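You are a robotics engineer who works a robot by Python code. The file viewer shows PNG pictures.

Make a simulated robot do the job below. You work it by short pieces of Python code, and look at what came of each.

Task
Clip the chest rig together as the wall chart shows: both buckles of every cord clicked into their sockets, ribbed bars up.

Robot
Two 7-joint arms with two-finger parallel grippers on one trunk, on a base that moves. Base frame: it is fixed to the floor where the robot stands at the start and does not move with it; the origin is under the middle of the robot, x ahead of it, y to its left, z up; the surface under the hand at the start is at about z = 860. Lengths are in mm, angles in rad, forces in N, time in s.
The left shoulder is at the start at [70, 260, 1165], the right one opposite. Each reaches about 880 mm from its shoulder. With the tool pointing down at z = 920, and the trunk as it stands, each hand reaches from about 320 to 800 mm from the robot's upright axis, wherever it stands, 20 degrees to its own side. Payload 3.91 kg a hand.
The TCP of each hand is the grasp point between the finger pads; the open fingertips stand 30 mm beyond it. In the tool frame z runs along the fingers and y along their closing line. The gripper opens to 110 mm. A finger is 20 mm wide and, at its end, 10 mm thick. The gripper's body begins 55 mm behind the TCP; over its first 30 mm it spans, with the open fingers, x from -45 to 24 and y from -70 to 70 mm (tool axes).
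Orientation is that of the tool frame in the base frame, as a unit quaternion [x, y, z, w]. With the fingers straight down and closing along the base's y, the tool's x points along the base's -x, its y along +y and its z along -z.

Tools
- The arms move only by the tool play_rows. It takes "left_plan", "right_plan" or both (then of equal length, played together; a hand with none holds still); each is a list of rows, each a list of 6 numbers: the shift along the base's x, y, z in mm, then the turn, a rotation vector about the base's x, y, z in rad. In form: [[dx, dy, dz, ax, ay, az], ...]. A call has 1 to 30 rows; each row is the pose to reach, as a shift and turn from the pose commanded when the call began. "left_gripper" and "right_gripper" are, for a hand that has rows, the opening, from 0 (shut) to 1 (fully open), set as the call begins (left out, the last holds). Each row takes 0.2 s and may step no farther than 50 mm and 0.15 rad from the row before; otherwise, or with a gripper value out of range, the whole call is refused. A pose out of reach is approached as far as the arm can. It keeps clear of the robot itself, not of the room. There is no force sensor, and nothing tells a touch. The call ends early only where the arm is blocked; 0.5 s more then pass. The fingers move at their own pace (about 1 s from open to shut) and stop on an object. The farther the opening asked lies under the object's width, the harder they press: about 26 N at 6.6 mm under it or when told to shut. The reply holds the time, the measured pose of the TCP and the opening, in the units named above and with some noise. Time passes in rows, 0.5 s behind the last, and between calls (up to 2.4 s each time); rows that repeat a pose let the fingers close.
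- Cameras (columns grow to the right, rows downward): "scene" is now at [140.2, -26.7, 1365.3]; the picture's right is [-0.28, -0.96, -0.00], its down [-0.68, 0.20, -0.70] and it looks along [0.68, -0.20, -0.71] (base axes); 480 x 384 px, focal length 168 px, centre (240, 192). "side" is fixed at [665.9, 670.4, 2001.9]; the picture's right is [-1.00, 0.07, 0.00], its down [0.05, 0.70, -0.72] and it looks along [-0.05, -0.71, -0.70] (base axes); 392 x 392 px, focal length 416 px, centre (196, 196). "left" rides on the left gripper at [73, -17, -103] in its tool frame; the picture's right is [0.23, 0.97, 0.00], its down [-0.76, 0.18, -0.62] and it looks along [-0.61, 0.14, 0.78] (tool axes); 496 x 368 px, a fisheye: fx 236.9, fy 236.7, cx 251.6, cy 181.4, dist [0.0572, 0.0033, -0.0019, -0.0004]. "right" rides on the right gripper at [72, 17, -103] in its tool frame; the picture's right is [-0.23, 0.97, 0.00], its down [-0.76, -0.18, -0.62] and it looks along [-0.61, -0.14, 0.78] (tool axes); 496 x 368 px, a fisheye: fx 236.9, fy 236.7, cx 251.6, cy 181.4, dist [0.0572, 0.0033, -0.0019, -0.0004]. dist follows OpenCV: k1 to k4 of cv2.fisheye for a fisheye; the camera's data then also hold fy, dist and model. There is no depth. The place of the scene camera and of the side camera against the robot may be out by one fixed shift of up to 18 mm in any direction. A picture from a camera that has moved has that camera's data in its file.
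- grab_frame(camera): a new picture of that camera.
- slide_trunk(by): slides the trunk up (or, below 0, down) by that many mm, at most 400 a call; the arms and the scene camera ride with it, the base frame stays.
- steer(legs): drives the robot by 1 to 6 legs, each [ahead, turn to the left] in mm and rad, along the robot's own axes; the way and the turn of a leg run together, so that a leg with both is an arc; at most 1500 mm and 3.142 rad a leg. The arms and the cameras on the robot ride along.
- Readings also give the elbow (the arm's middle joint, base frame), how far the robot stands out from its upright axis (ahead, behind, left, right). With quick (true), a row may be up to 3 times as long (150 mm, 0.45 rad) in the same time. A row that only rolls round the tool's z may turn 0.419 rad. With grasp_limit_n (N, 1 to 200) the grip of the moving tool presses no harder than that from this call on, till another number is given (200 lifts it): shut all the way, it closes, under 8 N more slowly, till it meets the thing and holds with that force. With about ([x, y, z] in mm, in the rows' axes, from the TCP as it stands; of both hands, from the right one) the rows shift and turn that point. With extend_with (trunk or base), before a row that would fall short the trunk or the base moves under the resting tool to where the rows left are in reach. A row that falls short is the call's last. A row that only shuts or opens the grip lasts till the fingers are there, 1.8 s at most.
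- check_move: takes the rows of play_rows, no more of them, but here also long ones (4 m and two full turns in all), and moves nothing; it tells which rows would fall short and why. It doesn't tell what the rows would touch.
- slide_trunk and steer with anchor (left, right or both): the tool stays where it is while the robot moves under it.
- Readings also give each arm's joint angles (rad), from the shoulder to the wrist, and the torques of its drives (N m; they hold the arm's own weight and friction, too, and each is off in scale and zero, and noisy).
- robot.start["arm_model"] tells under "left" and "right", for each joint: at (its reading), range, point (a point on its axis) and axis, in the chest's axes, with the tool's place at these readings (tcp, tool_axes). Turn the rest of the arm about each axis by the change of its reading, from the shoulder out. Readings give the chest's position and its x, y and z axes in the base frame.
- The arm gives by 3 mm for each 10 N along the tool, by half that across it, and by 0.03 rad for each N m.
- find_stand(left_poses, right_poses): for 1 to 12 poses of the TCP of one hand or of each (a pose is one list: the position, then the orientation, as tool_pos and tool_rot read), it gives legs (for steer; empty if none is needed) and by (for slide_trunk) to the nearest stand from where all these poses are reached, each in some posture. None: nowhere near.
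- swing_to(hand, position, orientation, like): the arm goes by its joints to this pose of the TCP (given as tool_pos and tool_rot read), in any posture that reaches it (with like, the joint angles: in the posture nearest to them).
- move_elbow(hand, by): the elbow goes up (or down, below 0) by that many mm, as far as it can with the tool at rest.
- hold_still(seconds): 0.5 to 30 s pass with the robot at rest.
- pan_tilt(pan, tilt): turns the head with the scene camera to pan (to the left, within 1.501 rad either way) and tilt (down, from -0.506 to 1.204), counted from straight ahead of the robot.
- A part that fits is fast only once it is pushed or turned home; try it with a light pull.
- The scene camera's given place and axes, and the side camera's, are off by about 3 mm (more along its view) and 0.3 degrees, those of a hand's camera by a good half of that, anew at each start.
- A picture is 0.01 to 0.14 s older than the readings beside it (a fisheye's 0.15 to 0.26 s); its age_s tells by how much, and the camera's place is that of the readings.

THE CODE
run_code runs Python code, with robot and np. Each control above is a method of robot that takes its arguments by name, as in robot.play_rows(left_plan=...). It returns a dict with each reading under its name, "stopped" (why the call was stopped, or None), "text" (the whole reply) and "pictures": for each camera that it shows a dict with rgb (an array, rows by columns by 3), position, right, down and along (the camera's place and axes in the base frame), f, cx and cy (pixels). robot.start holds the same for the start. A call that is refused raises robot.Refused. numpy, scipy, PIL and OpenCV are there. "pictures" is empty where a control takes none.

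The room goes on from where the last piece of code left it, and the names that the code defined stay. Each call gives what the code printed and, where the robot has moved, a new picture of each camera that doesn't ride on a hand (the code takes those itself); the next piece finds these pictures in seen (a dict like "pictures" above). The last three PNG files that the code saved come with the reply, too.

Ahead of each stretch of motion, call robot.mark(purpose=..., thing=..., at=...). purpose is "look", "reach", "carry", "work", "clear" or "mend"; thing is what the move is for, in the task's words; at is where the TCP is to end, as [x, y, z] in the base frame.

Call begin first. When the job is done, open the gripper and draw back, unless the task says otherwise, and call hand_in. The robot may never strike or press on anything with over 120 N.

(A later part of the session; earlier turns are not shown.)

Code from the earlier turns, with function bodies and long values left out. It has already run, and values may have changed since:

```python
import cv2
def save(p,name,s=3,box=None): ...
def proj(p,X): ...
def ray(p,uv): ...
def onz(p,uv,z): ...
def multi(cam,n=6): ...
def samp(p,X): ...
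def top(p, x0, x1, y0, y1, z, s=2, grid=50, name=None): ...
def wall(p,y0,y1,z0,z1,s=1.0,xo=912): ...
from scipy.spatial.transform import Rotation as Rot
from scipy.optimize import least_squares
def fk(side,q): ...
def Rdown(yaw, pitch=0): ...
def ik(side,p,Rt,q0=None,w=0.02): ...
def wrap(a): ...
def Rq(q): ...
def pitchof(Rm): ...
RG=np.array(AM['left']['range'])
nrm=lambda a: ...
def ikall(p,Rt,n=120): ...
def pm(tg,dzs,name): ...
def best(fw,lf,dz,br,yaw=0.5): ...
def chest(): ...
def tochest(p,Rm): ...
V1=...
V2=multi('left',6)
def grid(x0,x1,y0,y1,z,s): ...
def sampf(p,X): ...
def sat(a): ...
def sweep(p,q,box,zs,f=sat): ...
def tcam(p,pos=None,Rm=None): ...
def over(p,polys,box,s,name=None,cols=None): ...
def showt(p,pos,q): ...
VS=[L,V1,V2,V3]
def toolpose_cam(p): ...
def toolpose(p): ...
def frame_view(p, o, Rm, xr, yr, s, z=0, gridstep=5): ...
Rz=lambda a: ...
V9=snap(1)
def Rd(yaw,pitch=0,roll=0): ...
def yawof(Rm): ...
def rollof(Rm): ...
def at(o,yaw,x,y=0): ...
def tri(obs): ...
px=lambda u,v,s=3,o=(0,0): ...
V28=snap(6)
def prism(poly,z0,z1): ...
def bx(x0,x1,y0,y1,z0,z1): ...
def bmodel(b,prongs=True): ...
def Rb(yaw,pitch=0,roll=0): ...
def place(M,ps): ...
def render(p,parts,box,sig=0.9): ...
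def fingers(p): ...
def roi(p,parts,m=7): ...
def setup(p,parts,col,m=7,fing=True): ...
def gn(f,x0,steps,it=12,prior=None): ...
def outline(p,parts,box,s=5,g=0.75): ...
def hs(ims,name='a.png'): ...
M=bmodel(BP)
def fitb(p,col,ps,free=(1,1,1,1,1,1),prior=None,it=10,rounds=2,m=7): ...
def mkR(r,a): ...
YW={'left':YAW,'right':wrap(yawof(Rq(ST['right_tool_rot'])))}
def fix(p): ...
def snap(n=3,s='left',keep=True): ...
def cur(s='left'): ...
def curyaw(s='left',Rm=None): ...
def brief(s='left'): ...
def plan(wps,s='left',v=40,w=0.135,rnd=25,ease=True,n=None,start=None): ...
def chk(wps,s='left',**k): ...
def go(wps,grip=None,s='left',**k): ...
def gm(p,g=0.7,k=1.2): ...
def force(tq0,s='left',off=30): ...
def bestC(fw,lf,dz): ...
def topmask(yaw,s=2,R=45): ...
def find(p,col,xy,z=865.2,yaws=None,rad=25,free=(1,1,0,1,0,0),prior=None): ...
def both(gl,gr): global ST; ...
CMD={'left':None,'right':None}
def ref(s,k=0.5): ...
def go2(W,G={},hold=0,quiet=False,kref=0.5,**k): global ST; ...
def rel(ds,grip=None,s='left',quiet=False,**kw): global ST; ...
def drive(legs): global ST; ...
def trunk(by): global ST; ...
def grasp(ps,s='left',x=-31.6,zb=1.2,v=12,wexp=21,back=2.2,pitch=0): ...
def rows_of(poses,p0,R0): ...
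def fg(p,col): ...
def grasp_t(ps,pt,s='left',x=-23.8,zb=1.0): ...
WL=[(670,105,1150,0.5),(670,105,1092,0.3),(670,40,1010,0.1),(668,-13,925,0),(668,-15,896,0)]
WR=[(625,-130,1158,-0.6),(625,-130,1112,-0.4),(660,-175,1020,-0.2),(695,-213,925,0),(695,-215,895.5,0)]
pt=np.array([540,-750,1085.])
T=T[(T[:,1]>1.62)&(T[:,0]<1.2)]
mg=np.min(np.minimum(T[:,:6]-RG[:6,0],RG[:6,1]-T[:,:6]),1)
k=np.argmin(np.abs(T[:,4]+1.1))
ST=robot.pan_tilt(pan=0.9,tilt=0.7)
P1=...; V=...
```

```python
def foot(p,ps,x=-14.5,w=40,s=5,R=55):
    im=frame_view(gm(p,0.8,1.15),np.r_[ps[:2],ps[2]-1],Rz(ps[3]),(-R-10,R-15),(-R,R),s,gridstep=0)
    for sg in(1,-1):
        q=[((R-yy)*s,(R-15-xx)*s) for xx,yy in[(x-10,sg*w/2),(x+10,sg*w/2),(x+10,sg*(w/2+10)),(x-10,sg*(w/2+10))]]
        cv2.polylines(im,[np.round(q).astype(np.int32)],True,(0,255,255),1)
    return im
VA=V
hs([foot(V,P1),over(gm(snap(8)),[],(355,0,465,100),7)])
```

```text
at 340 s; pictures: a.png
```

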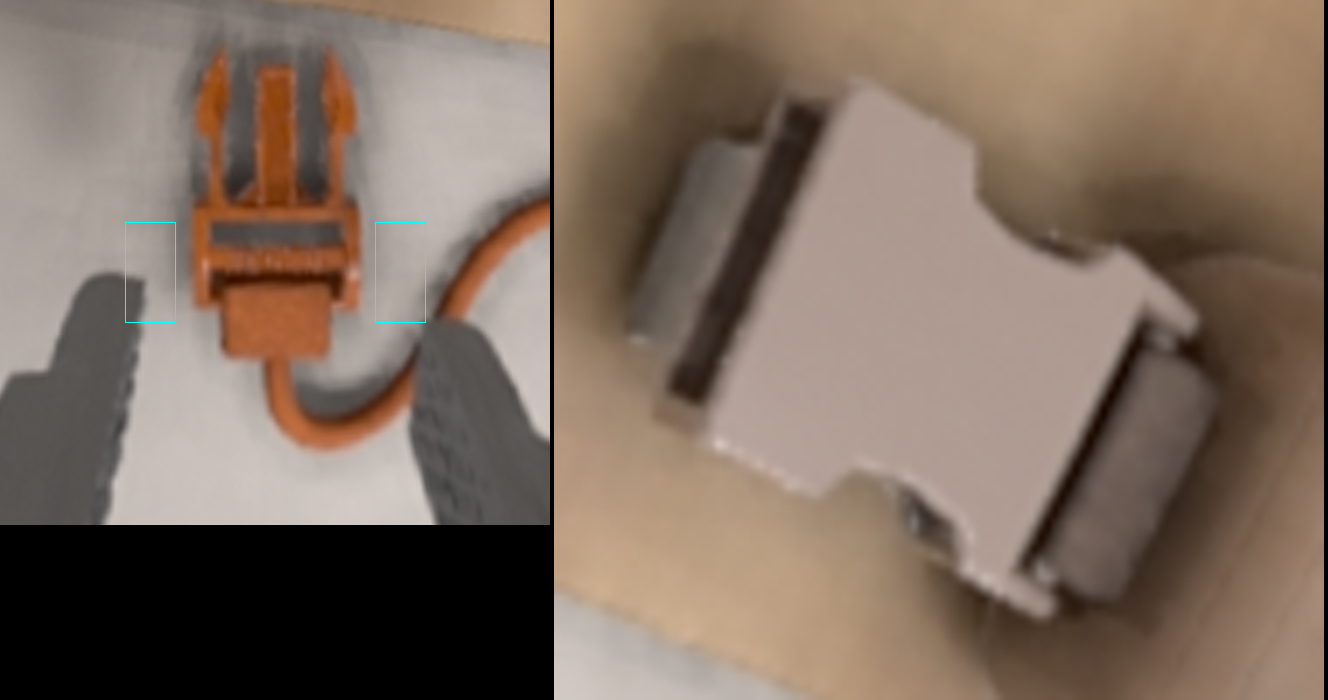

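```python
SP=dict(W=16.4,L=35.,n0=13.5,n1=29.,nd=4.2)
def soutline(b,step=2.0):
    pts=[];nr=[];kind=[]
    def seg(a,c,n,k,m=1.8):
        a,c=np.array(a,float),np.array(c,float);Ls=np.linalg.norm(c-a)
        for t in np.linspace(m,Ls-m,max(1,int((Ls-2*m)/step)+1)): pts.append(a+(c-a)*t/Ls);nr.append(n);kind.append(k)
    seg((0,-16.4),(0,16.4),(-1,0),0); seg((b['L'],-13),(b['L'],13),(1,0),1)
    for s in(1,-1):
        for x in (2,4,6,8,10,11.5,31,33): pts.append((x,s*b['W']));nr.append((0,s));kind.append(2)
        xm=(b['n0']+b['n1'])/2
        for x in(-3,-1,1,3): pts.append((xm+x,s*(b['W']-b['nd']+0.03*x*x)));nr.append((0,s));kind.append(3)
    return np.c_[np.array(pts),np.zeros(len(pts))],np.c_[np.array(nr,float),np.zeros(len(nr))],np.array(kind)
def edges(p,sp,rng=2.5,occ=None):
    X,N,kd=soutline(SP); Rm=Rz(sp[3]); Xw=X@Rm.T+sp[:3]; uv=proj(p,Xw)
    Tn=np.cross(N,[0,0,1])@Rm.T; tv=nrm(proj(p,Xw+Tn*0.5)-uv); nv=np.c_[tv[:,1],-tv[:,0]]; nv*=np.sign(np.sum(nv*(proj(p,Xw+N@Rm.T)-uv),1))[:,None]
    ts=np.arange(-rng-1.5,rng+1.51,0.25); img=p['rgb'].astype(np.float32); pr=0
    for o in(-1,0,1):
        U=(uv[:,None]+ts[None,:,None]*nv[:,None]+o*tv[:,None]).astype(np.float32); pr=pr+cv2.remap(img,U[...,0],U[...,1],cv2.INTER_CUBIC)/3
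    pr=np.concatenate([pr.mean(-1,keepdims=True),1.8*(pr[...,:1]-pr[...,2:]),1.8*(pr[...,:1]-pr[...,1:2])],-1)
    g=np.linalg.norm(pr[:,4:]-pr[:,:-4],axis=-1); tg_=ts[2:-2]; off=np.full(len(X),np.nan)
    for i in range(len(X)):
        gi=g[i]; pk=[j for j in range(2,len(gi)-2) if gi[j]>=gi[j-1] and gi[j]>gi[j+1] and gi[j]>0.45*gi.max() and gi[j]>4]
        if pk:
            j=pk[0]; off[i]=tg_[j]+0.125*(gi[j-1]-gi[j+1])/(gi[j-1]-2*gi[j]+gi[j+1]-1e-9)
    ok=~np.isnan(off)&(uv[:,1]>4)&(uv[:,0]>4)&(uv[:,0]<492)&(np.hypot(uv[:,0]-251.6,uv[:,1]-181.4)<275)
    oc=fingers(p)+(occ or []); m=render(p,oc,np.array([0,0,496,368]),1.5); iu=np.clip(np.round(uv).astype(int),0,[495,367]); ok&=m[iu[:,1],iu[:,0]]<0.02
    return ok,uv+np.nan_to_num(off)[:,None]*nv,nv
def sres(p,sp,E,b=None):
    X,_,_=soutline(b or SP); ok,uv,nv=E
    return np.sum((proj(p,X@Rz(sp[3]).T+sp[:3])-uv)*nv,1)[ok]
def scoarse(p,sp,rad=8):
    s=3;R=30;Rm=Rz(sp[3]); G=grid(-12-rad,46+rad,-26-rad,26+rad,0,s)@Rm.T+sp[:3]; a=sampf(p,G)
    ch=(a[...,0]-a[...,2])/(a[...,0]+a[...,2]+8); l=a.mean(-1); F=(np.clip((0.2-np.abs(ch-0.08)*1.3)/0.12,0,1)*np.clip(l/np.percentile(l,80),0,1)**2).astype(np.float32)
    g=grid(-12,46,-26,26,0,s); x,y=g[...,0],np.abs(g[...,1]); m=(x>0)&(x<35)&(y<16.4-4.2*np.sqrt(np.clip(1-((x-21.2)/7.8)**2,0,1)))
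    cc=cv2.matchTemplate(F,m.astype(np.float32),cv2.TM_CCOEFF_NORMED); i,j=np.unravel_index(cc.argmax(),cc.shape)
    return np.r_[sp[:3]+Rm@[rad-i/s,rad-j/s,0],sp[3]]
def fits(p,sp,freez=False,freeyaw=True,occ=None,rad=8):
    sp=np.array(sp,float)
    if rad: sp=scoarse(p,sp,rad)
    idx=[0,1]+([2] if freez else [])+([3] if freeyaw else [])
    for rng in(2.5,1.8,1.2):
        E=edges(p,sp,rng,occ)
        def f(x): q=sp.copy();q[idx]=x; return sres(p,q,E)
        s=least_squares(f,sp[idx],loss='cauchy',f_scale=0.3,x_scale=np.array([1,1,3,.03])[idx]); sp[idx]=s.x
    return sp,E,np.median(np.abs(s.fun))
for p in (V1,V2): p['w']=110.2
ZS=894.5; YB=-0.035
SK={'Lg_s':(505,-769,YB+np.pi/2),'Lb_s':(440,-767,YB+np.pi/2),'Lo_s':(375,-764,YB+np.pi/2),'Lg_c':(499,-919,YB-np.pi/2),'Lb_c':(434,-917,YB-np.pi/2),'Lo_c':(367,-902,YB-np.pi/2),'Lr_s':(612,-694,YB+np.pi)}
OB=[]
for nm,views in [('Lg_s',[V1,V2]),('Lb_s',[V2]),('Lo_s',[V2]),('Lg_c',[V1]),('Lb_c',[V1]),('Lo_c',[V1]),('Lr_s',[V2,VA,V9])]:
    for p in views:
        x,y,a=SK[nm]; sp,E,e=fits(p,(x,y,ZS,a)); print(nm,sp.round(3),E[0].sum(),round(e,2)); OB.append((nm,p,sp,E))
def sview(p,sp,s=4,extra=[]):
    X,_,_=soutline(SP); uv=proj(p,X@Rz(sp[3]).T+sp[:3]); box=np.r_[np.maximum(uv.min(0)-14,0),uv.max(0)+14].astype(int); im=over(gm(p),[],box,s)
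    for u in (uv+0.5-box[:2])*s-0.5: cv2.circle(im,tuple(np.round(u).astype(int).tolist()),1,(0,255,255),-1)
    return im
hs([sview(p,sp) for nm,p,sp,E in OB if nm in('Lg_s','Lr_s','Lo_c')])
```

```text
Lg_s [ 507.084 -767.986  894.5      1.543] 39 0.13
Lg_s [ 508.005 -769.726  894.5      1.518] 51 0.15
Lb_s [ 441.148 -767.385  894.5      1.527] 50 0.13
Lo_s [ 373.943 -765.104  894.5      1.524] 51 0.11
Lg_c [ 501.755 -919.332  894.5     -1.605] 51 0.2
Lb_c [ 435.087 -916.968  894.5     -1.609] 51 0.21
Lo_c [ 367.906 -901.757  894.5     -1.596] 51 0.23
Lr_s [ 616.854 -695.034  894.5      3.096] 42 0.13
Lr_s [ 613.724 -693.496  894.5      3.097] 40 0.21
Lr_s [ 611.064 -696.648  894.5      3.065] 36 0.19
at 340 s; pictures: a.png
```

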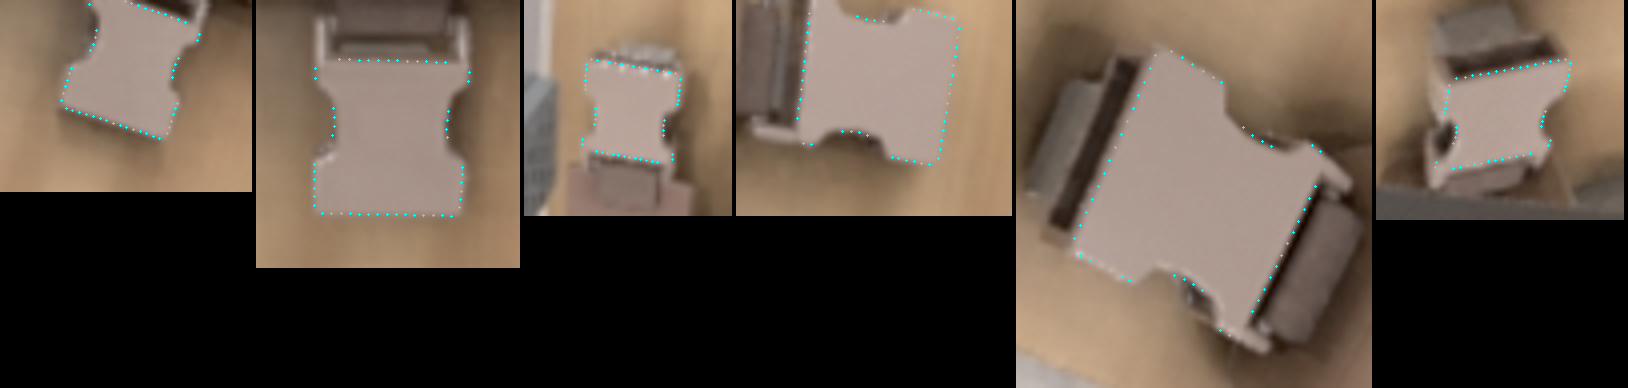

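```python
ZS=898.
def bundle(OB,fitshape=True,verbose=True):
    global ZS
    names=sorted(set(o[0] for o in OB)); views=list({id(o[1]):o[1] for o in OB}.values()); vi={id(v):i for i,v in enumerate(views)}
    x0=np.r_[ZS,SP['W'],SP['L'],SP['nd'],np.concatenate([np.mean([o[2][[0,1,3]] for o in OB if o[0]==n],0) for n in names]),np.zeros(3*len(views))]
    def f(x):
        b={**SP,'W':x[1],'L':x[2],'nd':x[3]}; D=x[4+3*len(names):].reshape(-1,3); r=[]
        for nm,p,sp,E in OB:
            k=4+3*names.index(nm); q=np.array([x[k],x[k+1],x[0],x[k+2]]); q[:3]-=D[vi[id(p)]]; r.append(sres(p,q,E,b)/0.35/2)
        return np.r_[np.concatenate(r),D.ravel()/0.8,(x[1:4]-x0[1:4])*(0.1 if fitshape else 100)]
    s=least_squares(f,x0,loss='soft_l1'); x=s.x; cov=np.linalg.inv(s.jac.T@s.jac)
    if verbose: print('z %.2f +- %.2f'%(x[0],cov[0,0]**.5),'W,L,nd',x[1:4].round(2),'view shifts',x[4+3*len(names):].reshape(-1,3).round(1).tolist())
    ZS=x[0]; SP.update(W=x[1],L=x[2],nd=x[3])
    for i,n in enumerate(names): SK[n]=tuple(x[4+3*i:7+3*i])
for rep in range(2):
    OB2=[]
    for nm,p,sp,E in OB+[('Lr_s',V28,np.array([615,-695,898,3.1]),None)][:0]:
        sp,E,e=fits(p,(*SK[nm][:2],ZS,SK[nm][2])); OB2.append((nm,p,sp,E))
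    OB=OB2; bundle(OB)
print({k:np.round(v,3).tolist() for k,v in SK.items()})
# the mouth seen face-on
sp=[o for o in OB if o[1] is VA][0][2]; VA8=VS[-1]; Rm=Rz(sp[3])
yy,zz=np.meshgrid(np.arange(22,-22,-1/16),np.arange(4,-32,-1/16)); im=np.ascontiguousarray(samp(gm(VA8),np.stack([0*yy,yy,zz],-1)@Rm.T+sp[:3]))
for z in range(0,-31,-2): cv2.line(im,(0,(4-z)*16),(25,(4-z)*16),(255,255,0)); cv2.putText(im,str(z),(27,(4-z)*16+4),0,0.4,(255,255,0))
hs([im])
```

```text
z 897.34 +- 0.98 W,L,nd [16.41 35.16  4.67] view shifts [[1.2, -0.4, -0.5], [-0.9, 1.2, 2.1], [-0.5, -0.7, 0.2], [0.4, 0.3, -0.8]]
z 897.33 +- 1.01 W,L,nd [16.38 35.18  4.58] view shifts [[1.1, -0.4, -0.5], [-1.0, 1.3, 2.4], [-0.4, -0.7, 0.3], [0.4, 0.2, -0.8]]
{'Lg_s': [507.249, -768.435, 1.527], 'Lb_s': [440.329, -766.065, 1.524], 'Lo_s': [373.223, -763.806, 1.527], 'Lg_c': [502.051, -917.799, -1.6], 'Lb_c': [436.094, -915.651, -1.604], 'Lo_c': [369.859, -900.638, -1.595], 'Lr_s': [615.737, -693.782, 3.1]}
at 340 s; pictures: a.png
```

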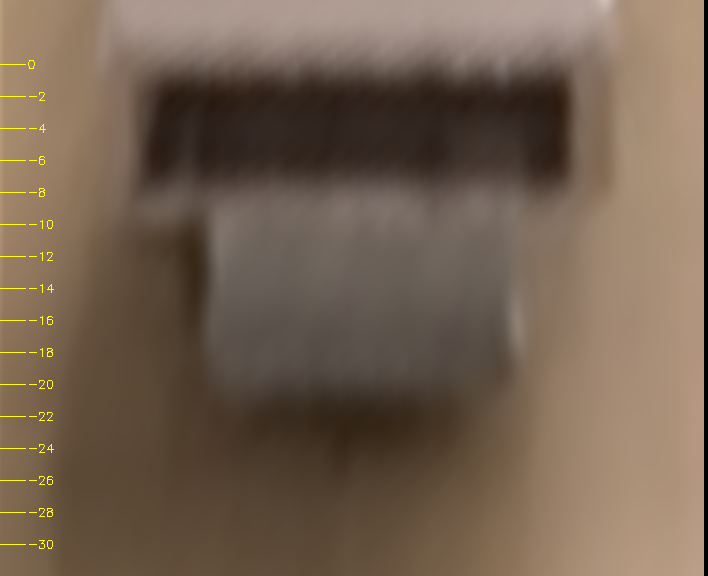

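```python
def pre(nm,d,z=None):
    x,y,a=SK[nm]; a=YW['left']+wrap(a-YW['left']); return (*at((x,y),a,-d),(ZS-5+26) if z is None else z,a)
go([(*at(P1,P1[3],-14.5),912,P1[3])],grip=40,quiet=True,kref=1)
grasp(P1,x=-14.5,wexp=32.2,back=0)
G0=snap(); ps,e,box=fitb(G0,'orange',[P1],free=(1,1,0,1,0,0)); print('in hand',(G0['R'].T@(ps[0,:3]-G0['tcp'])).round(1),e)
p,_=cur(); robot.mark(purpose='carry',thing='orange cord',at=[371,-845,918])
W1=[(p[0],p[1],940,-1.45),(660,-620,1108,-1.7),(660,-780,1108,-2.2),(520,-852,1105,-2.6)]
W2=[(518,-852,1072,-2.6),(455,-850,1020,-2.5),(385,-846,960,-2.0),(371.5,-845,935,-1.6),(371.5,-845,919,-1.595)]
if chk(W1+W2):
    go(W1,v=36,rnd=45,hold=3); go(W2,v=25,rnd=20)
    V=snap(); V['wood']=True; C=multi('scene',2)
    hs([over(gm(V),[],(0,0,496,260),2),top(C,330,620,-1000,-720,880,1.8,50)])
```

```text
l t 342.8 [ 670.4 -604.1  890.1] ypr -1.427 0.001 -0.004 w 32.3 q [0.65, 2.12, -1.36, 1.95, -0.84, 0.19, -1.45] 
in hand [14.8 -0.1 24.9] 0.03949453
check: every row is in reach
l t 346.7 [ 519.9 -851.7 1105.1] ypr -2.596 0.003 -0.004 w 32.3 q [-0.16, 2.37, -0.01, 1.89, -1.07, 0.67, -2.01] 
l t 350.4 [ 370.9 -844.2  919.6] ypr -1.599 -0.003 0.001 w 32.3 q [-0.73, 2.37, 0.31, 2.28, -0.78, 0.1, -0.4]
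at 350 s; pictures: scene, side, a.png
```

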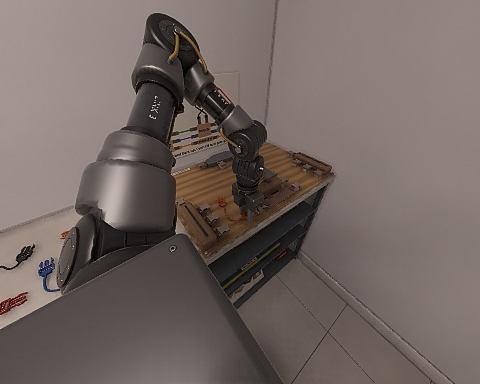

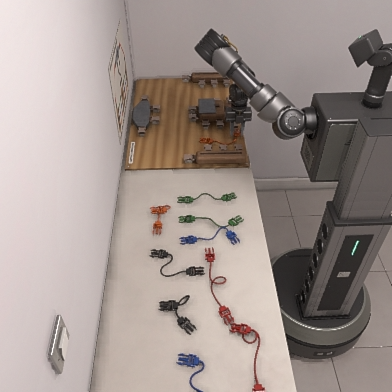

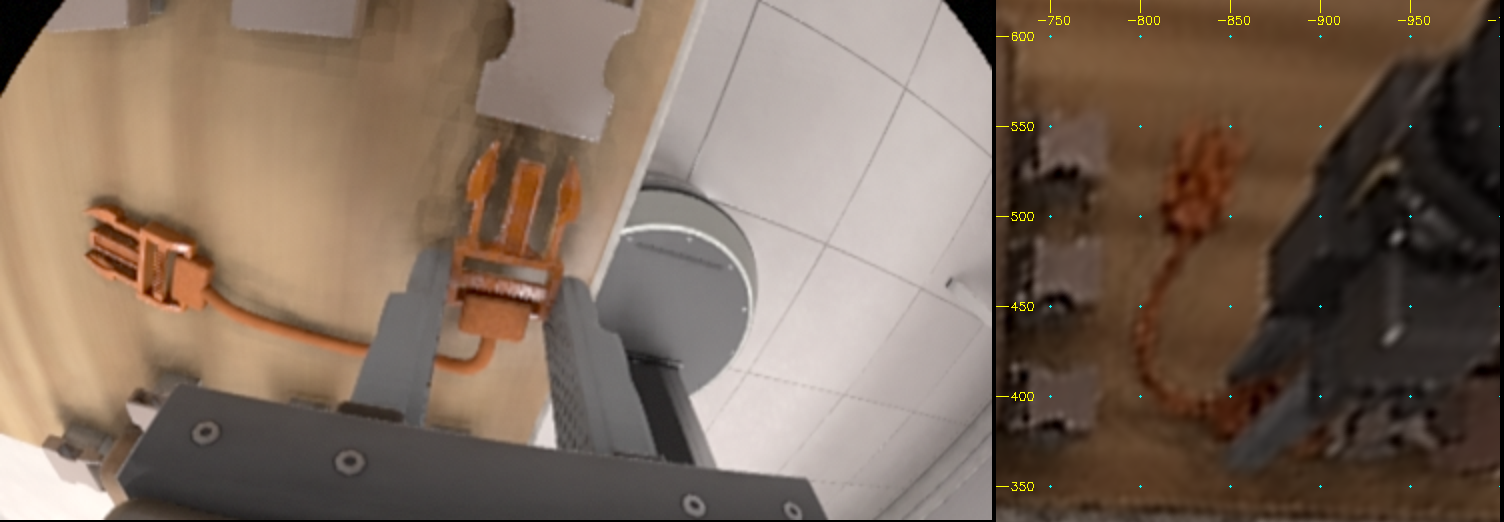

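```python
def inhand(p,col,free=(1,1,1,1,1,0),x=14.5,z=25.5,prior=None):
    ps0=np.r_[p['tcp']+p['R']@[x,0,z],yawof(p['R']),pitchof(p['R']),0]
    ps,e,box=fitb(p,col,[ps0],free=free,prior=prior); ps=ps[0]
    print('  in hand',(p['R'].T@(ps[:3]-p['tcp'])).round(1),'dyaw %.3f pitch %.3f err %.3f'%(wrap(ps[3]-yawof(p['R'])),ps[4]-pitchof(p['R']),e)); return ps
inhand(G0,'orange'); G0['wood']=True; inhand(G0,'orange'); b=inhand(V,'orange'); b=inhand(V,'orange',(1,1,0,1,0,0))
for fz in(False,True):
    sp,E,e=fits(V,(*SK['Lo_c'][:2],ZS,SK['Lo_c'][2]),freez=fz,occ=place(M,b)); print(sp.round(3),E[0].sum(),round(e,2))
for nm in('Lb_c',):
    sp2,E,e=fits(V,(*SK[nm][:2],ZS,SK[nm][2]),rad=0); print(sp2.round(3),E[0].sum(),round(e,2))
sp,E,e=fits(V,(*SK['Lo_c'][:2],ZS,SK['Lo_c'][2]),occ=place(M,b)); OB.append(('Lo_c',V,sp,E))
print('buckle in socket frame',(Rz(sp[3]).T@(b[:3]-sp[:3])).round(1),wrap(b[3]-sp[3]))
def relview(p,sp,s=7): return frame_view(gm(p),sp[:3]-[0,0,3],Rz(sp[3]),(-62,38),(-30,30),s,gridstep=10)
hs([outline(V,place(M,b),(200,0,340,190),3.7),relview(V,sp)])
```

```text
in hand [14.1  0.1 26.7] dyaw 0.013 pitch -0.042 err 0.038
  in hand [12.8  0.4 29.3] dyaw 0.013 pitch -0.044 err 0.082
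  in hand [13.8  0.3 27.3] dyaw 0.010 pitch -0.033 err 0.080
  in hand [14.5  0.1 25.5] dyaw 0.010 pitch 0.000 err 0.082
[ 371.477 -896.577  897.333   -1.605] 37 0.11
[ 371.52  -896.684  897.929   -1.604] 37 0.16
[ 437.45  -915.696  897.333   -1.601] 1 0.0
buckle in socket frame [-38.   -2.4  -3.3] 0.016060929246536126
at 350 s; pictures: a.png
```

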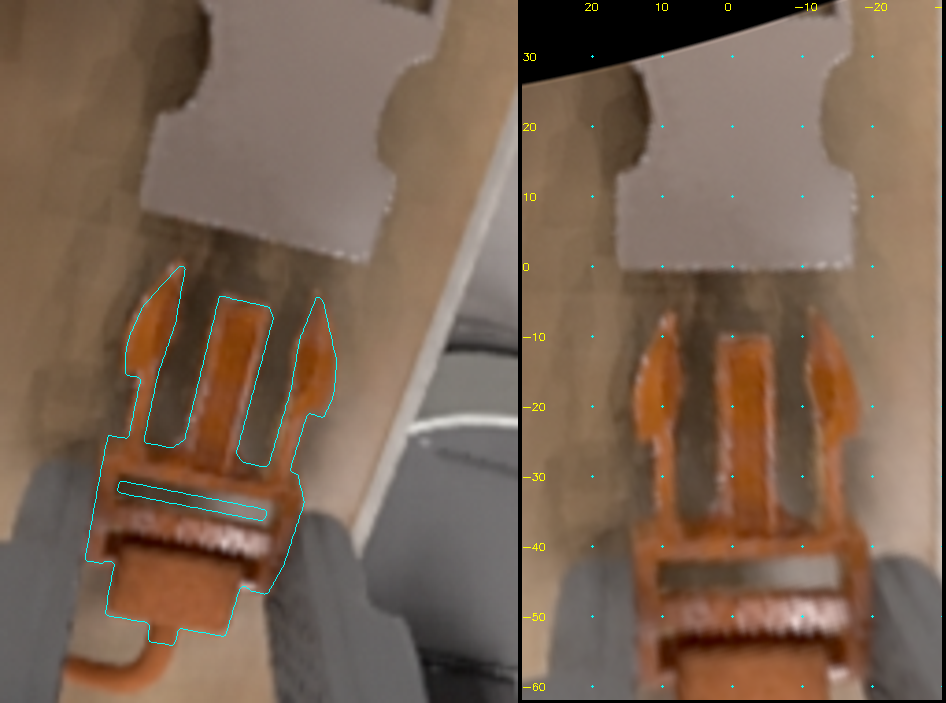

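```python
robot.mark(purpose='work',thing='orange buckle into the hanger socket',at=[372,-882,918])
tq0=np.array(ST['left_joint torques']); Rs=Rz(sp[3])
rel([np.r_[Rs@[x,2.4*k,-1.5*k],0,0,-0.012*k] for x,k in[(2,0.7),(5,1),(10,1),(15,1),(18,1)]]); print(force(tq0)@Rs)
V=snap(); V['wood']=True; sp1,E,e=fits(V,sp,rad=0,occ=place(M,np.r_[V['tcp']+V['R']@[14.5,0,25.5],sp[3],0,0])); print(sp1.round(2))
hs([relview(V,sp1)])
```

```text
l t 351.5 [ 373.7 -854.3  918.5] ypr -1.609 -0.025 0.001 w 32.3 q [-0.76, 2.38, 0.32, 2.22, -0.78, 0.14, -0.44] 
[18.14857024  1.81917515 -2.8       ]
[ 371.86 -898.36  897.33   -1.61]
at 352 s; pictures: scene, side, a.png
```

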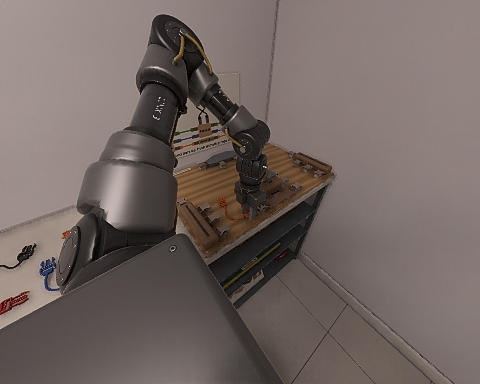

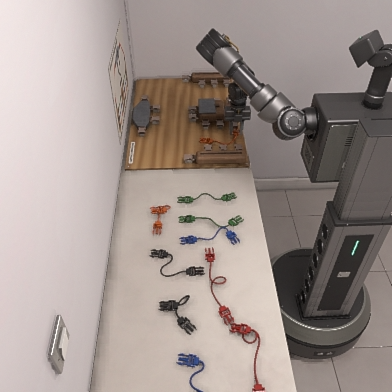

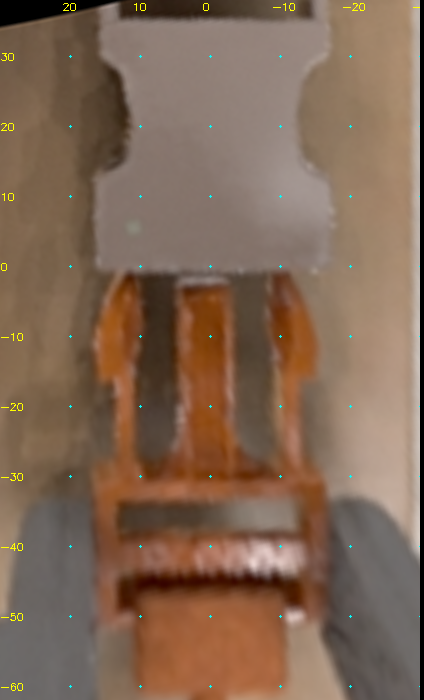

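```python
def gap(sp,col='orange',bx_=(14.5,0,25.5),show=False):
    V=snap(2); V['wood']=True
    b=np.r_[V['tcp']+V['R']@bx_,yawof(V['R']),pitchof(V['R']),0]
    s1,E,e=fits(V,sp,rad=4,occ=place(M,b),freeyaw=False)
    d=Rz(s1[3]).T@(b[:3]-s1[:3]); print('  buckle in socket',d.round(1),'tcp z %.1f pitch %.3f'%(V['tcp'][2],pitchof(V['R'])),'F',(force(tq0)@Rz(s1[3])).round(1),'cmd z %.1f'%CMD['left'][0][2]); return V,s1,d
gap(sp)
rel([Rs@[-5.5,0,0]],quiet=True); V,s1,d=gap(sp)
rel([Rs@[0,0,0.7],Rs@[0,0,1.5]],quiet=True); V,s1,d=gap(sp)
hs([relview(V,s1)])
```

```text
buckle in socket [-30.3   0.3  -4.7] tcp z 918.5 pitch -0.025 F [18.1  1.8 -2.8] cmd z 917.5
  buckle in socket [-30.1   0.5  -5.1] tcp z 918.0 pitch -0.016 F [10.2 -0.8  2.3] cmd z 917.5
  buckle in socket [-30.1   0.5  -4.6] tcp z 918.5 pitch -0.019 F [11.3  0.9  1.7] cmd z 919.0
at 353 s; pictures: scene, side, a.png
```

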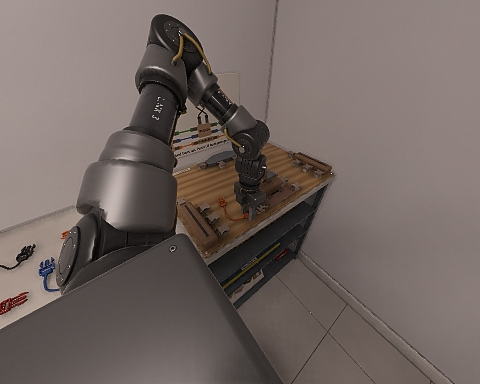

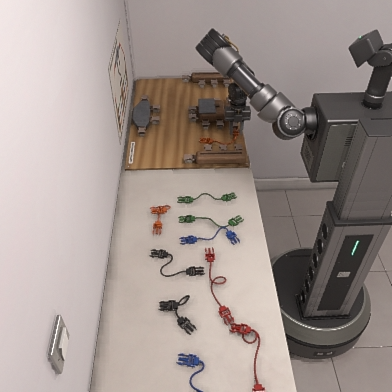

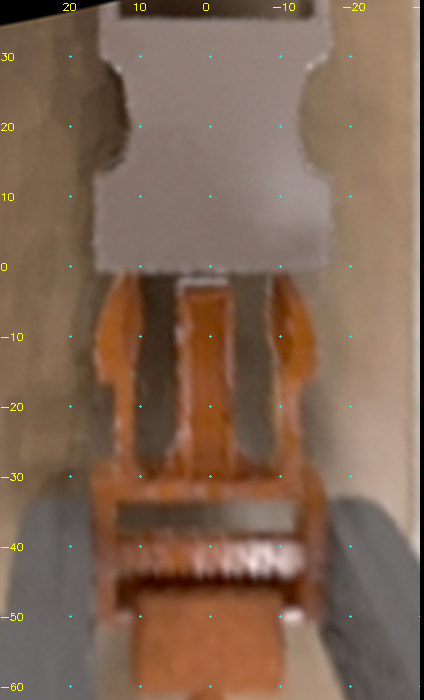

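```python
rel([Rs@[-3,0,0]],quiet=True); V,s1,d=gap(sp)
for k in range(2):
    if d[0]>-29.3: break
    rel([Rs@[0,0,1.0]],quiet=True); V,s1,d=gap(sp)
hs([relview(V,s1)])
```

```text
buckle in socket [-30.2   0.3  -4.6] tcp z 918.5 pitch -0.014 F [ 6.7  0.3 -1. ] cmd z 919.0
  buckle in socket [-30.2   0.7  -2.7] tcp z 920.3 pitch -0.011 F [5.3 0.6 2.2] cmd z 920.0
  buckle in socket [-30.2   0.5  -2.5] tcp z 920.5 pitch -0.011 F [5.6 0.4 3.5] cmd z 921.0
at 354 s; pictures: scene, side, a.png
```

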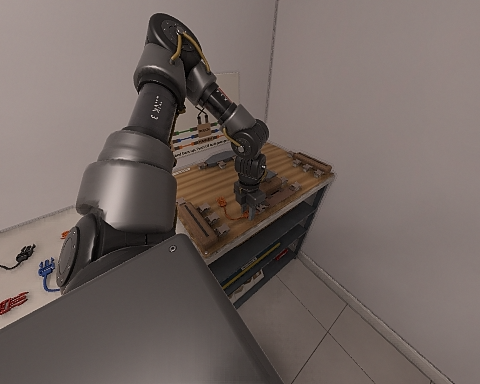

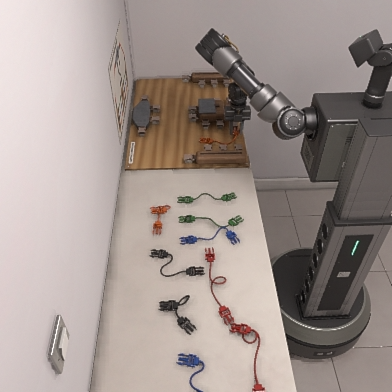

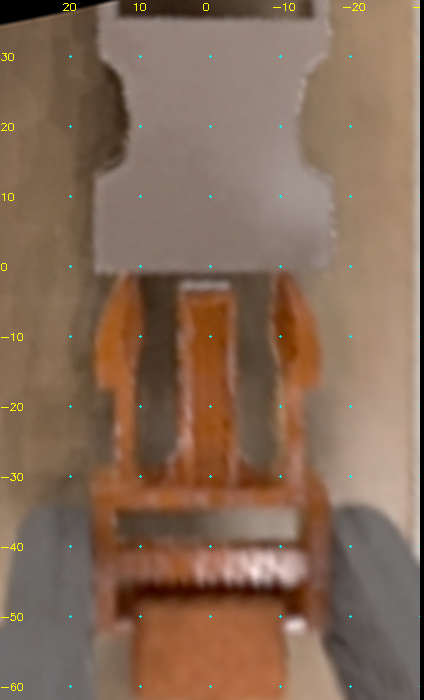

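```python
import inspect
V=snap(6); V['wood']=True
from PIL import Image
im=Image.fromarray(np.clip(V['rgb'],0,255).astype(np.uint8)); im.resize((1488,1104),Image.LANCZOS).save('b.png')
r=relview(V,sp,10)
print(type(r)); hs([r])
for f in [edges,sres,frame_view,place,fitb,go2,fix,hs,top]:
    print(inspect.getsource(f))
print(SP)
```

```text
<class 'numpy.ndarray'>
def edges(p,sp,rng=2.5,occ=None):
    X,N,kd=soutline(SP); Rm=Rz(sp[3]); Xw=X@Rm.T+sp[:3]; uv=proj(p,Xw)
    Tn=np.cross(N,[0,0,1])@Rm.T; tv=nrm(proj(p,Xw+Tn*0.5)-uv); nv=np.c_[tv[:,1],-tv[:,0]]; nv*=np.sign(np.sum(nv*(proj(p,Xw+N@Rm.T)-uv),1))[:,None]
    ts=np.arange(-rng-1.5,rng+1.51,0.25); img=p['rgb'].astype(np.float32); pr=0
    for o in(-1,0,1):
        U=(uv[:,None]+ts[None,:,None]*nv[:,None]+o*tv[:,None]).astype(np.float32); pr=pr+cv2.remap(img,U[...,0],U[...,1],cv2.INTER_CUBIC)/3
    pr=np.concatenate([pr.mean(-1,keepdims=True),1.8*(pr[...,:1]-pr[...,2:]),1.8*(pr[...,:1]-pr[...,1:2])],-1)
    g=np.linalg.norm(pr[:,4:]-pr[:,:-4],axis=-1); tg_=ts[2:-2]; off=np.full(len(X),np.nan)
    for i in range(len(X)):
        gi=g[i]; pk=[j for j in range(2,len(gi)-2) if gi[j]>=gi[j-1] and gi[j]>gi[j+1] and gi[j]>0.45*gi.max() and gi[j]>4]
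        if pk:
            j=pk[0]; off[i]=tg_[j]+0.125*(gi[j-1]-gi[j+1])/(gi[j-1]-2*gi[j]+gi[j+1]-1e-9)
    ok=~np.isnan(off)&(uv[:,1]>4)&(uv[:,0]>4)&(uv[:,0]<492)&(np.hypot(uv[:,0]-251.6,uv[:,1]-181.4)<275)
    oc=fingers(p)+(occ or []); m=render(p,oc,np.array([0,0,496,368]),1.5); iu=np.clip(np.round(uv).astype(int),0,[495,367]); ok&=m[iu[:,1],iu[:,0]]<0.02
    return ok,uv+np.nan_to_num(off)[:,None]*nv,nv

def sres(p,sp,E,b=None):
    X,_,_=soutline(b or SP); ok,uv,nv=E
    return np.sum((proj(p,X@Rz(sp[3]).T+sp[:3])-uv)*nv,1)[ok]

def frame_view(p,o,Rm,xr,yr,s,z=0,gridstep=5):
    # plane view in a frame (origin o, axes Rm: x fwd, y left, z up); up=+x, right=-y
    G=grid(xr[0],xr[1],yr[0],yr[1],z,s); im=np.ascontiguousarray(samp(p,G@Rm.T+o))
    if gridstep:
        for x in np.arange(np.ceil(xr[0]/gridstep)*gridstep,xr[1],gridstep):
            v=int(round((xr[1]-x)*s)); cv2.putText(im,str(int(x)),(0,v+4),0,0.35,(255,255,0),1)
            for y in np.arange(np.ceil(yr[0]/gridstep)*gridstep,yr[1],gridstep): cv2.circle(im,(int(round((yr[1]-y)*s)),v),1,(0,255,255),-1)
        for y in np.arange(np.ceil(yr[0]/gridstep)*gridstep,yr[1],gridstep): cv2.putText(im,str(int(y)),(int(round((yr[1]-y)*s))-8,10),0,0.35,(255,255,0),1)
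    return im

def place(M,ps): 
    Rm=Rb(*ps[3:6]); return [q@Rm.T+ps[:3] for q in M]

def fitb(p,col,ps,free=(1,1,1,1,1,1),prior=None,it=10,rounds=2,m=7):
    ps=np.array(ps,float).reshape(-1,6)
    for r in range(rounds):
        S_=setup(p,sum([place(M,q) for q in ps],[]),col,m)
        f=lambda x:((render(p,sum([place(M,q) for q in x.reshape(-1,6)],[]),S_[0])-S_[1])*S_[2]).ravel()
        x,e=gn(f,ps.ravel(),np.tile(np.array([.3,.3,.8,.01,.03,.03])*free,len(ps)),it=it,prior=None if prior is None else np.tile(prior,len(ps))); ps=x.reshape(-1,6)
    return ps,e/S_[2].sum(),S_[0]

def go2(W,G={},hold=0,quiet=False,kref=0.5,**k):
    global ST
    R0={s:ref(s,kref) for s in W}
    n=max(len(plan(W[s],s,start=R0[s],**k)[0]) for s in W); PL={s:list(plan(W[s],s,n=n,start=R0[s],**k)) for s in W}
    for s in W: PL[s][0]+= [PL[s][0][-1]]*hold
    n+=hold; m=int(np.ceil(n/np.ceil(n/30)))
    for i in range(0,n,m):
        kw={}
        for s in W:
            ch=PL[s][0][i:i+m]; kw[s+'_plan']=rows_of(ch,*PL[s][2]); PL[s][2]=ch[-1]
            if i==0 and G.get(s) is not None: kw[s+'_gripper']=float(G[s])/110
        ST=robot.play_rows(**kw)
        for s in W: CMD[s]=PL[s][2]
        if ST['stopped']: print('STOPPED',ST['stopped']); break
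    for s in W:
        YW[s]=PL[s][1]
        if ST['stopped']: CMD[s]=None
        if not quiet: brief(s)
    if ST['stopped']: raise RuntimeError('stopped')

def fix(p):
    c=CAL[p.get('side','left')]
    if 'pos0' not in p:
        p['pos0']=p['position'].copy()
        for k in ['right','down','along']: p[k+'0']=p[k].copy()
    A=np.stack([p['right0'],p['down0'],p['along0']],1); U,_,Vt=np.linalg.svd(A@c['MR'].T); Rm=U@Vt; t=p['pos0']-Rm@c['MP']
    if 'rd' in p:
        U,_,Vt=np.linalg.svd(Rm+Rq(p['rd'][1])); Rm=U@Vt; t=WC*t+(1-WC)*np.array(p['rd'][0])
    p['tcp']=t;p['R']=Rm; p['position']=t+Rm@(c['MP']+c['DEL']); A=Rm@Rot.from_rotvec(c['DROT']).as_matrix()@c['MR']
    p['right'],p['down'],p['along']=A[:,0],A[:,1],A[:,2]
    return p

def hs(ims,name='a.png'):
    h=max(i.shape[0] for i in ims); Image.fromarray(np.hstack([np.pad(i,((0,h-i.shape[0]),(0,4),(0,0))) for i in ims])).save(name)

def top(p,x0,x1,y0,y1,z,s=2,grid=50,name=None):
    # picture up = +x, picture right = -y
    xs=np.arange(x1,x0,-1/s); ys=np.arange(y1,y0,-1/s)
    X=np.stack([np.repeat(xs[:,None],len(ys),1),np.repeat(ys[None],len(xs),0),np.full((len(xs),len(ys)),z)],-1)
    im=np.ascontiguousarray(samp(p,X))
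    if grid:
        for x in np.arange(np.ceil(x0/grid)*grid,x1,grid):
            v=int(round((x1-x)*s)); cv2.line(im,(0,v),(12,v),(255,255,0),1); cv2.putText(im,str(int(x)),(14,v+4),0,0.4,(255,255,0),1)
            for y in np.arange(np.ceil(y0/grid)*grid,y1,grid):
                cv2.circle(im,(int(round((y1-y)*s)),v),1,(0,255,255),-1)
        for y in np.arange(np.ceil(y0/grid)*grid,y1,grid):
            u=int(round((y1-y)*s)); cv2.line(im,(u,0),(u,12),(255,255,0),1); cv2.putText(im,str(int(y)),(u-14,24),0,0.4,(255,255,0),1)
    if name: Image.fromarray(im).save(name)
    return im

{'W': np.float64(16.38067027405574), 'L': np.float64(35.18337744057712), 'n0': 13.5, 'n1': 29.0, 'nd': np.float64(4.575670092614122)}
at 354 s; pictures: b.png, a.png
```

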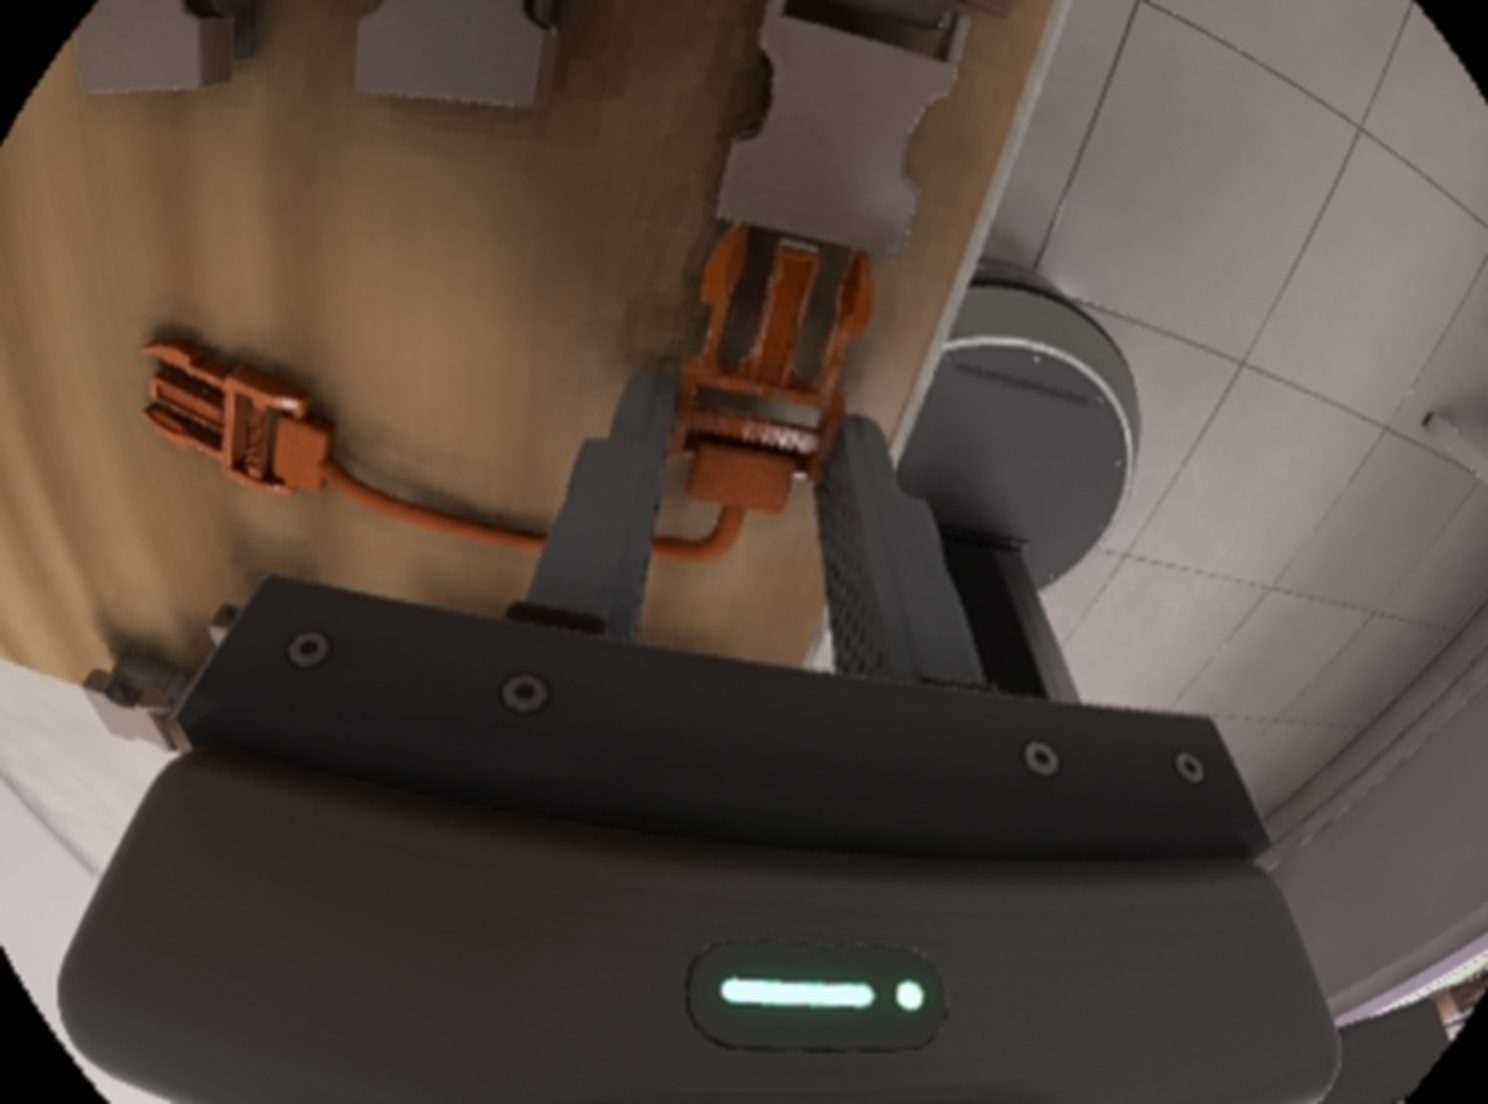

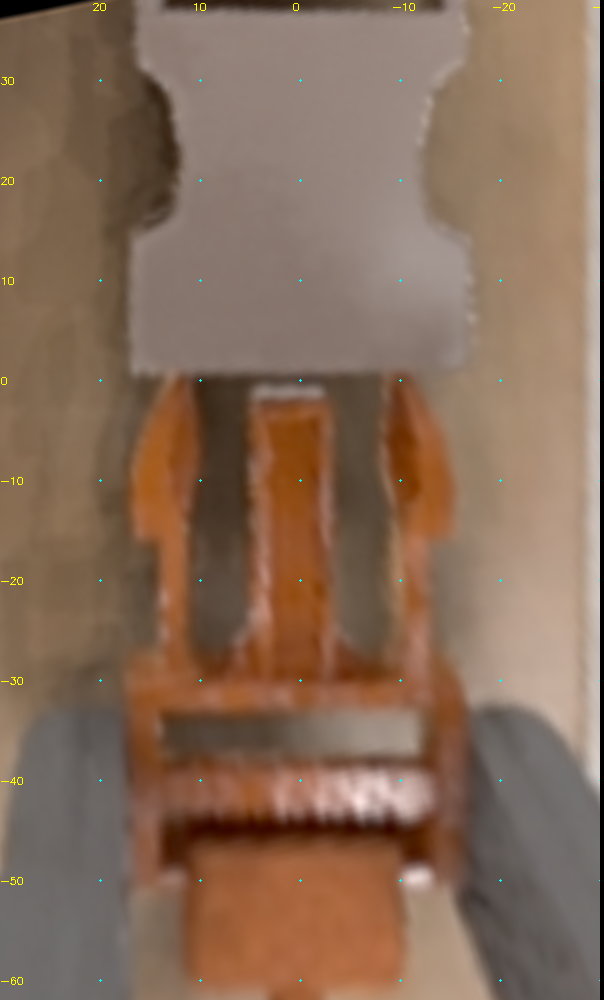

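```python
print(len(VS))
for i in range(len(VS)-22,len(VS)):
    p=VS[i]; print(i,p['side'],p['tcp'].round(1),round(yawof(p['R']),3),round(pitchof(p['R']),3),round(p['w'],1))
for q in M: print(np.round(q.min(0),1),np.round(q.max(0),1),len(q))
print(SK)
```

```text
82
60 left [ 591.3  259.5 1112. ] 1.568 -0.0 21.2
61 right [ 590.1 -125.1 1112.2] -1.572 0.007 0.0
62 left [ 591.4  259.4 1111.9] 1.568 -0.0 21.2
63 right [546.8 212.3 925.9] -0.498 0.002 33.9
64 left [ 635.7   86.2 1111.1] 1.53 0.0 20.9
65 right [ 620.1 -301.3 1109.5] -1.605 -0.004 20.9
66 left [793.4 -81.2 919. ] 3.104 -0.38 30.2
67 right [ 776.4 -181.6  919. ] 3.141 -0.351 30.1
68 left [ 590.5  151.5 1154.2] 1.571 0.003 20.9
69 right [ 590.4 -321.1 1155.5] -1.569 -0.002 20.9
70 left [ 672.6 -606.3  924.8] -1.571 -0.002 44.1
71 left [ 672.6 -606.3  924.8] -1.571 -0.002 44.1
72 left [ 670.4 -604.1  890.1] -1.427 0.001 32.3
73 left [ 370.9 -844.2  919.6] -1.599 -0.003 32.3
74 left [ 373.7 -854.3  918.5] -1.609 -0.025 32.3
75 left [ 373.7 -854.3  918.5] -1.609 -0.025 32.3
76 left [ 372.9 -853.6  918. ] -1.608 -0.016 32.2
77 left [ 373.  -853.6  918.5] -1.608 -0.019 32.2
78 left [ 373.1 -853.2  918.5] -1.608 -0.014 32.2
79 left [ 373.9 -853.8  920.3] -1.608 -0.011 32.2
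80 left [ 373.9 -853.8  920.5] -1.608 -0.011 32.2
81 left [ 373.9 -853.8  920.5] -1.608 -0.011 32.2
[-21.1  12.9  -5.2] [ 0.  16.1  5.2] 16
[ 0.  10.5 -3.2] [15.  12.8  3.3] 8
[13.8  9.6 -3.2] [30.6 15.8  3.3] 14
[-21.1 -16.1  -5.2] [  0.  -12.9   5.2] 16
[  0.  -12.8  -3.2] [ 15.  -10.5   3.3] 8
[ 13.8 -15.8  -3.2] [30.6 -9.6  3.3] 14
[ -2.7 -14.   -5.2] [ 0.  14.   5.2] 8
[-12.  -14.    0.8] [-7.  14.   4.3] 8
[-20.6 -14.   -5.2] [-15.   14.    0.3] 8
[-30.8 -10.9  -4.7] [-15.   10.9   1.8] 8
[ 0.  -3.9 -3.2] [27.   3.9  3.3] 8
[ 0.  -7.5 -0.8] [4.  7.5 0.8] 8
[-34.8  -2.4  -1.9] [-30.8   2.4   1.8] 8
{'Lg_s': (np.float64(507.24936447387483), np.float64(-768.4350628043967), np.float64(1.5274216993995904)), 'Lb_s': (np.float64(440.3292740319711), np.float64(-766.0646627051148), np.float64(1.5243446465619055)), 'Lo_s': (np.float64(373.2228117402911), np.float64(-763.8062634834187), np.float64(1.526740081941013)), 'Lg_c': (np.float64(502.0511799119221), np.float64(-917.798553650106), np.float64(-1.5997521391912453)), 'Lb_c': (np.float64(436.09384654582806), np.float64(-915.6514143179124), np.float64(-1.6036610123793658)), 'Lo_c': (np.float64(369.8591206720798), np.float64(-900.6382671076681), np.float64(-1.5951272752184644)), 'Lr_s': (np.float64(615.7372609845842), np.float64(-693.782254530843), np.float64(3.1003821939096943))}
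at 354 s; pictures: none, as the robot has not moved
```

```python
def crop(p,X,r=45,z=8):
    u=proj(p,np.array([X],float))[0]; x0,y0=int(u[0]-r),int(u[1]-r)
    a=np.clip(p['rgb'],0,255).astype(np.uint8); a=np.pad(a,((100,100),(100,100),(0,0)))[y0+100:y0+100+2*r,x0+100:x0+100+2*r]
    g=(255*(a/255.)**0.7).astype(np.uint8)
    return cv2.resize(g,None,fx=z,fy=z,interpolation=cv2.INTER_CUBIC)
for i in (70,72,73):
    Image.fromarray(np.clip(VS[i]['rgb'],0,255).astype(np.uint8)).resize((992,736),Image.LANCZOS).save('v%d.png'%i)
```

```text
at 354 s; pictures: v70.png, v72.png, v73.png
```

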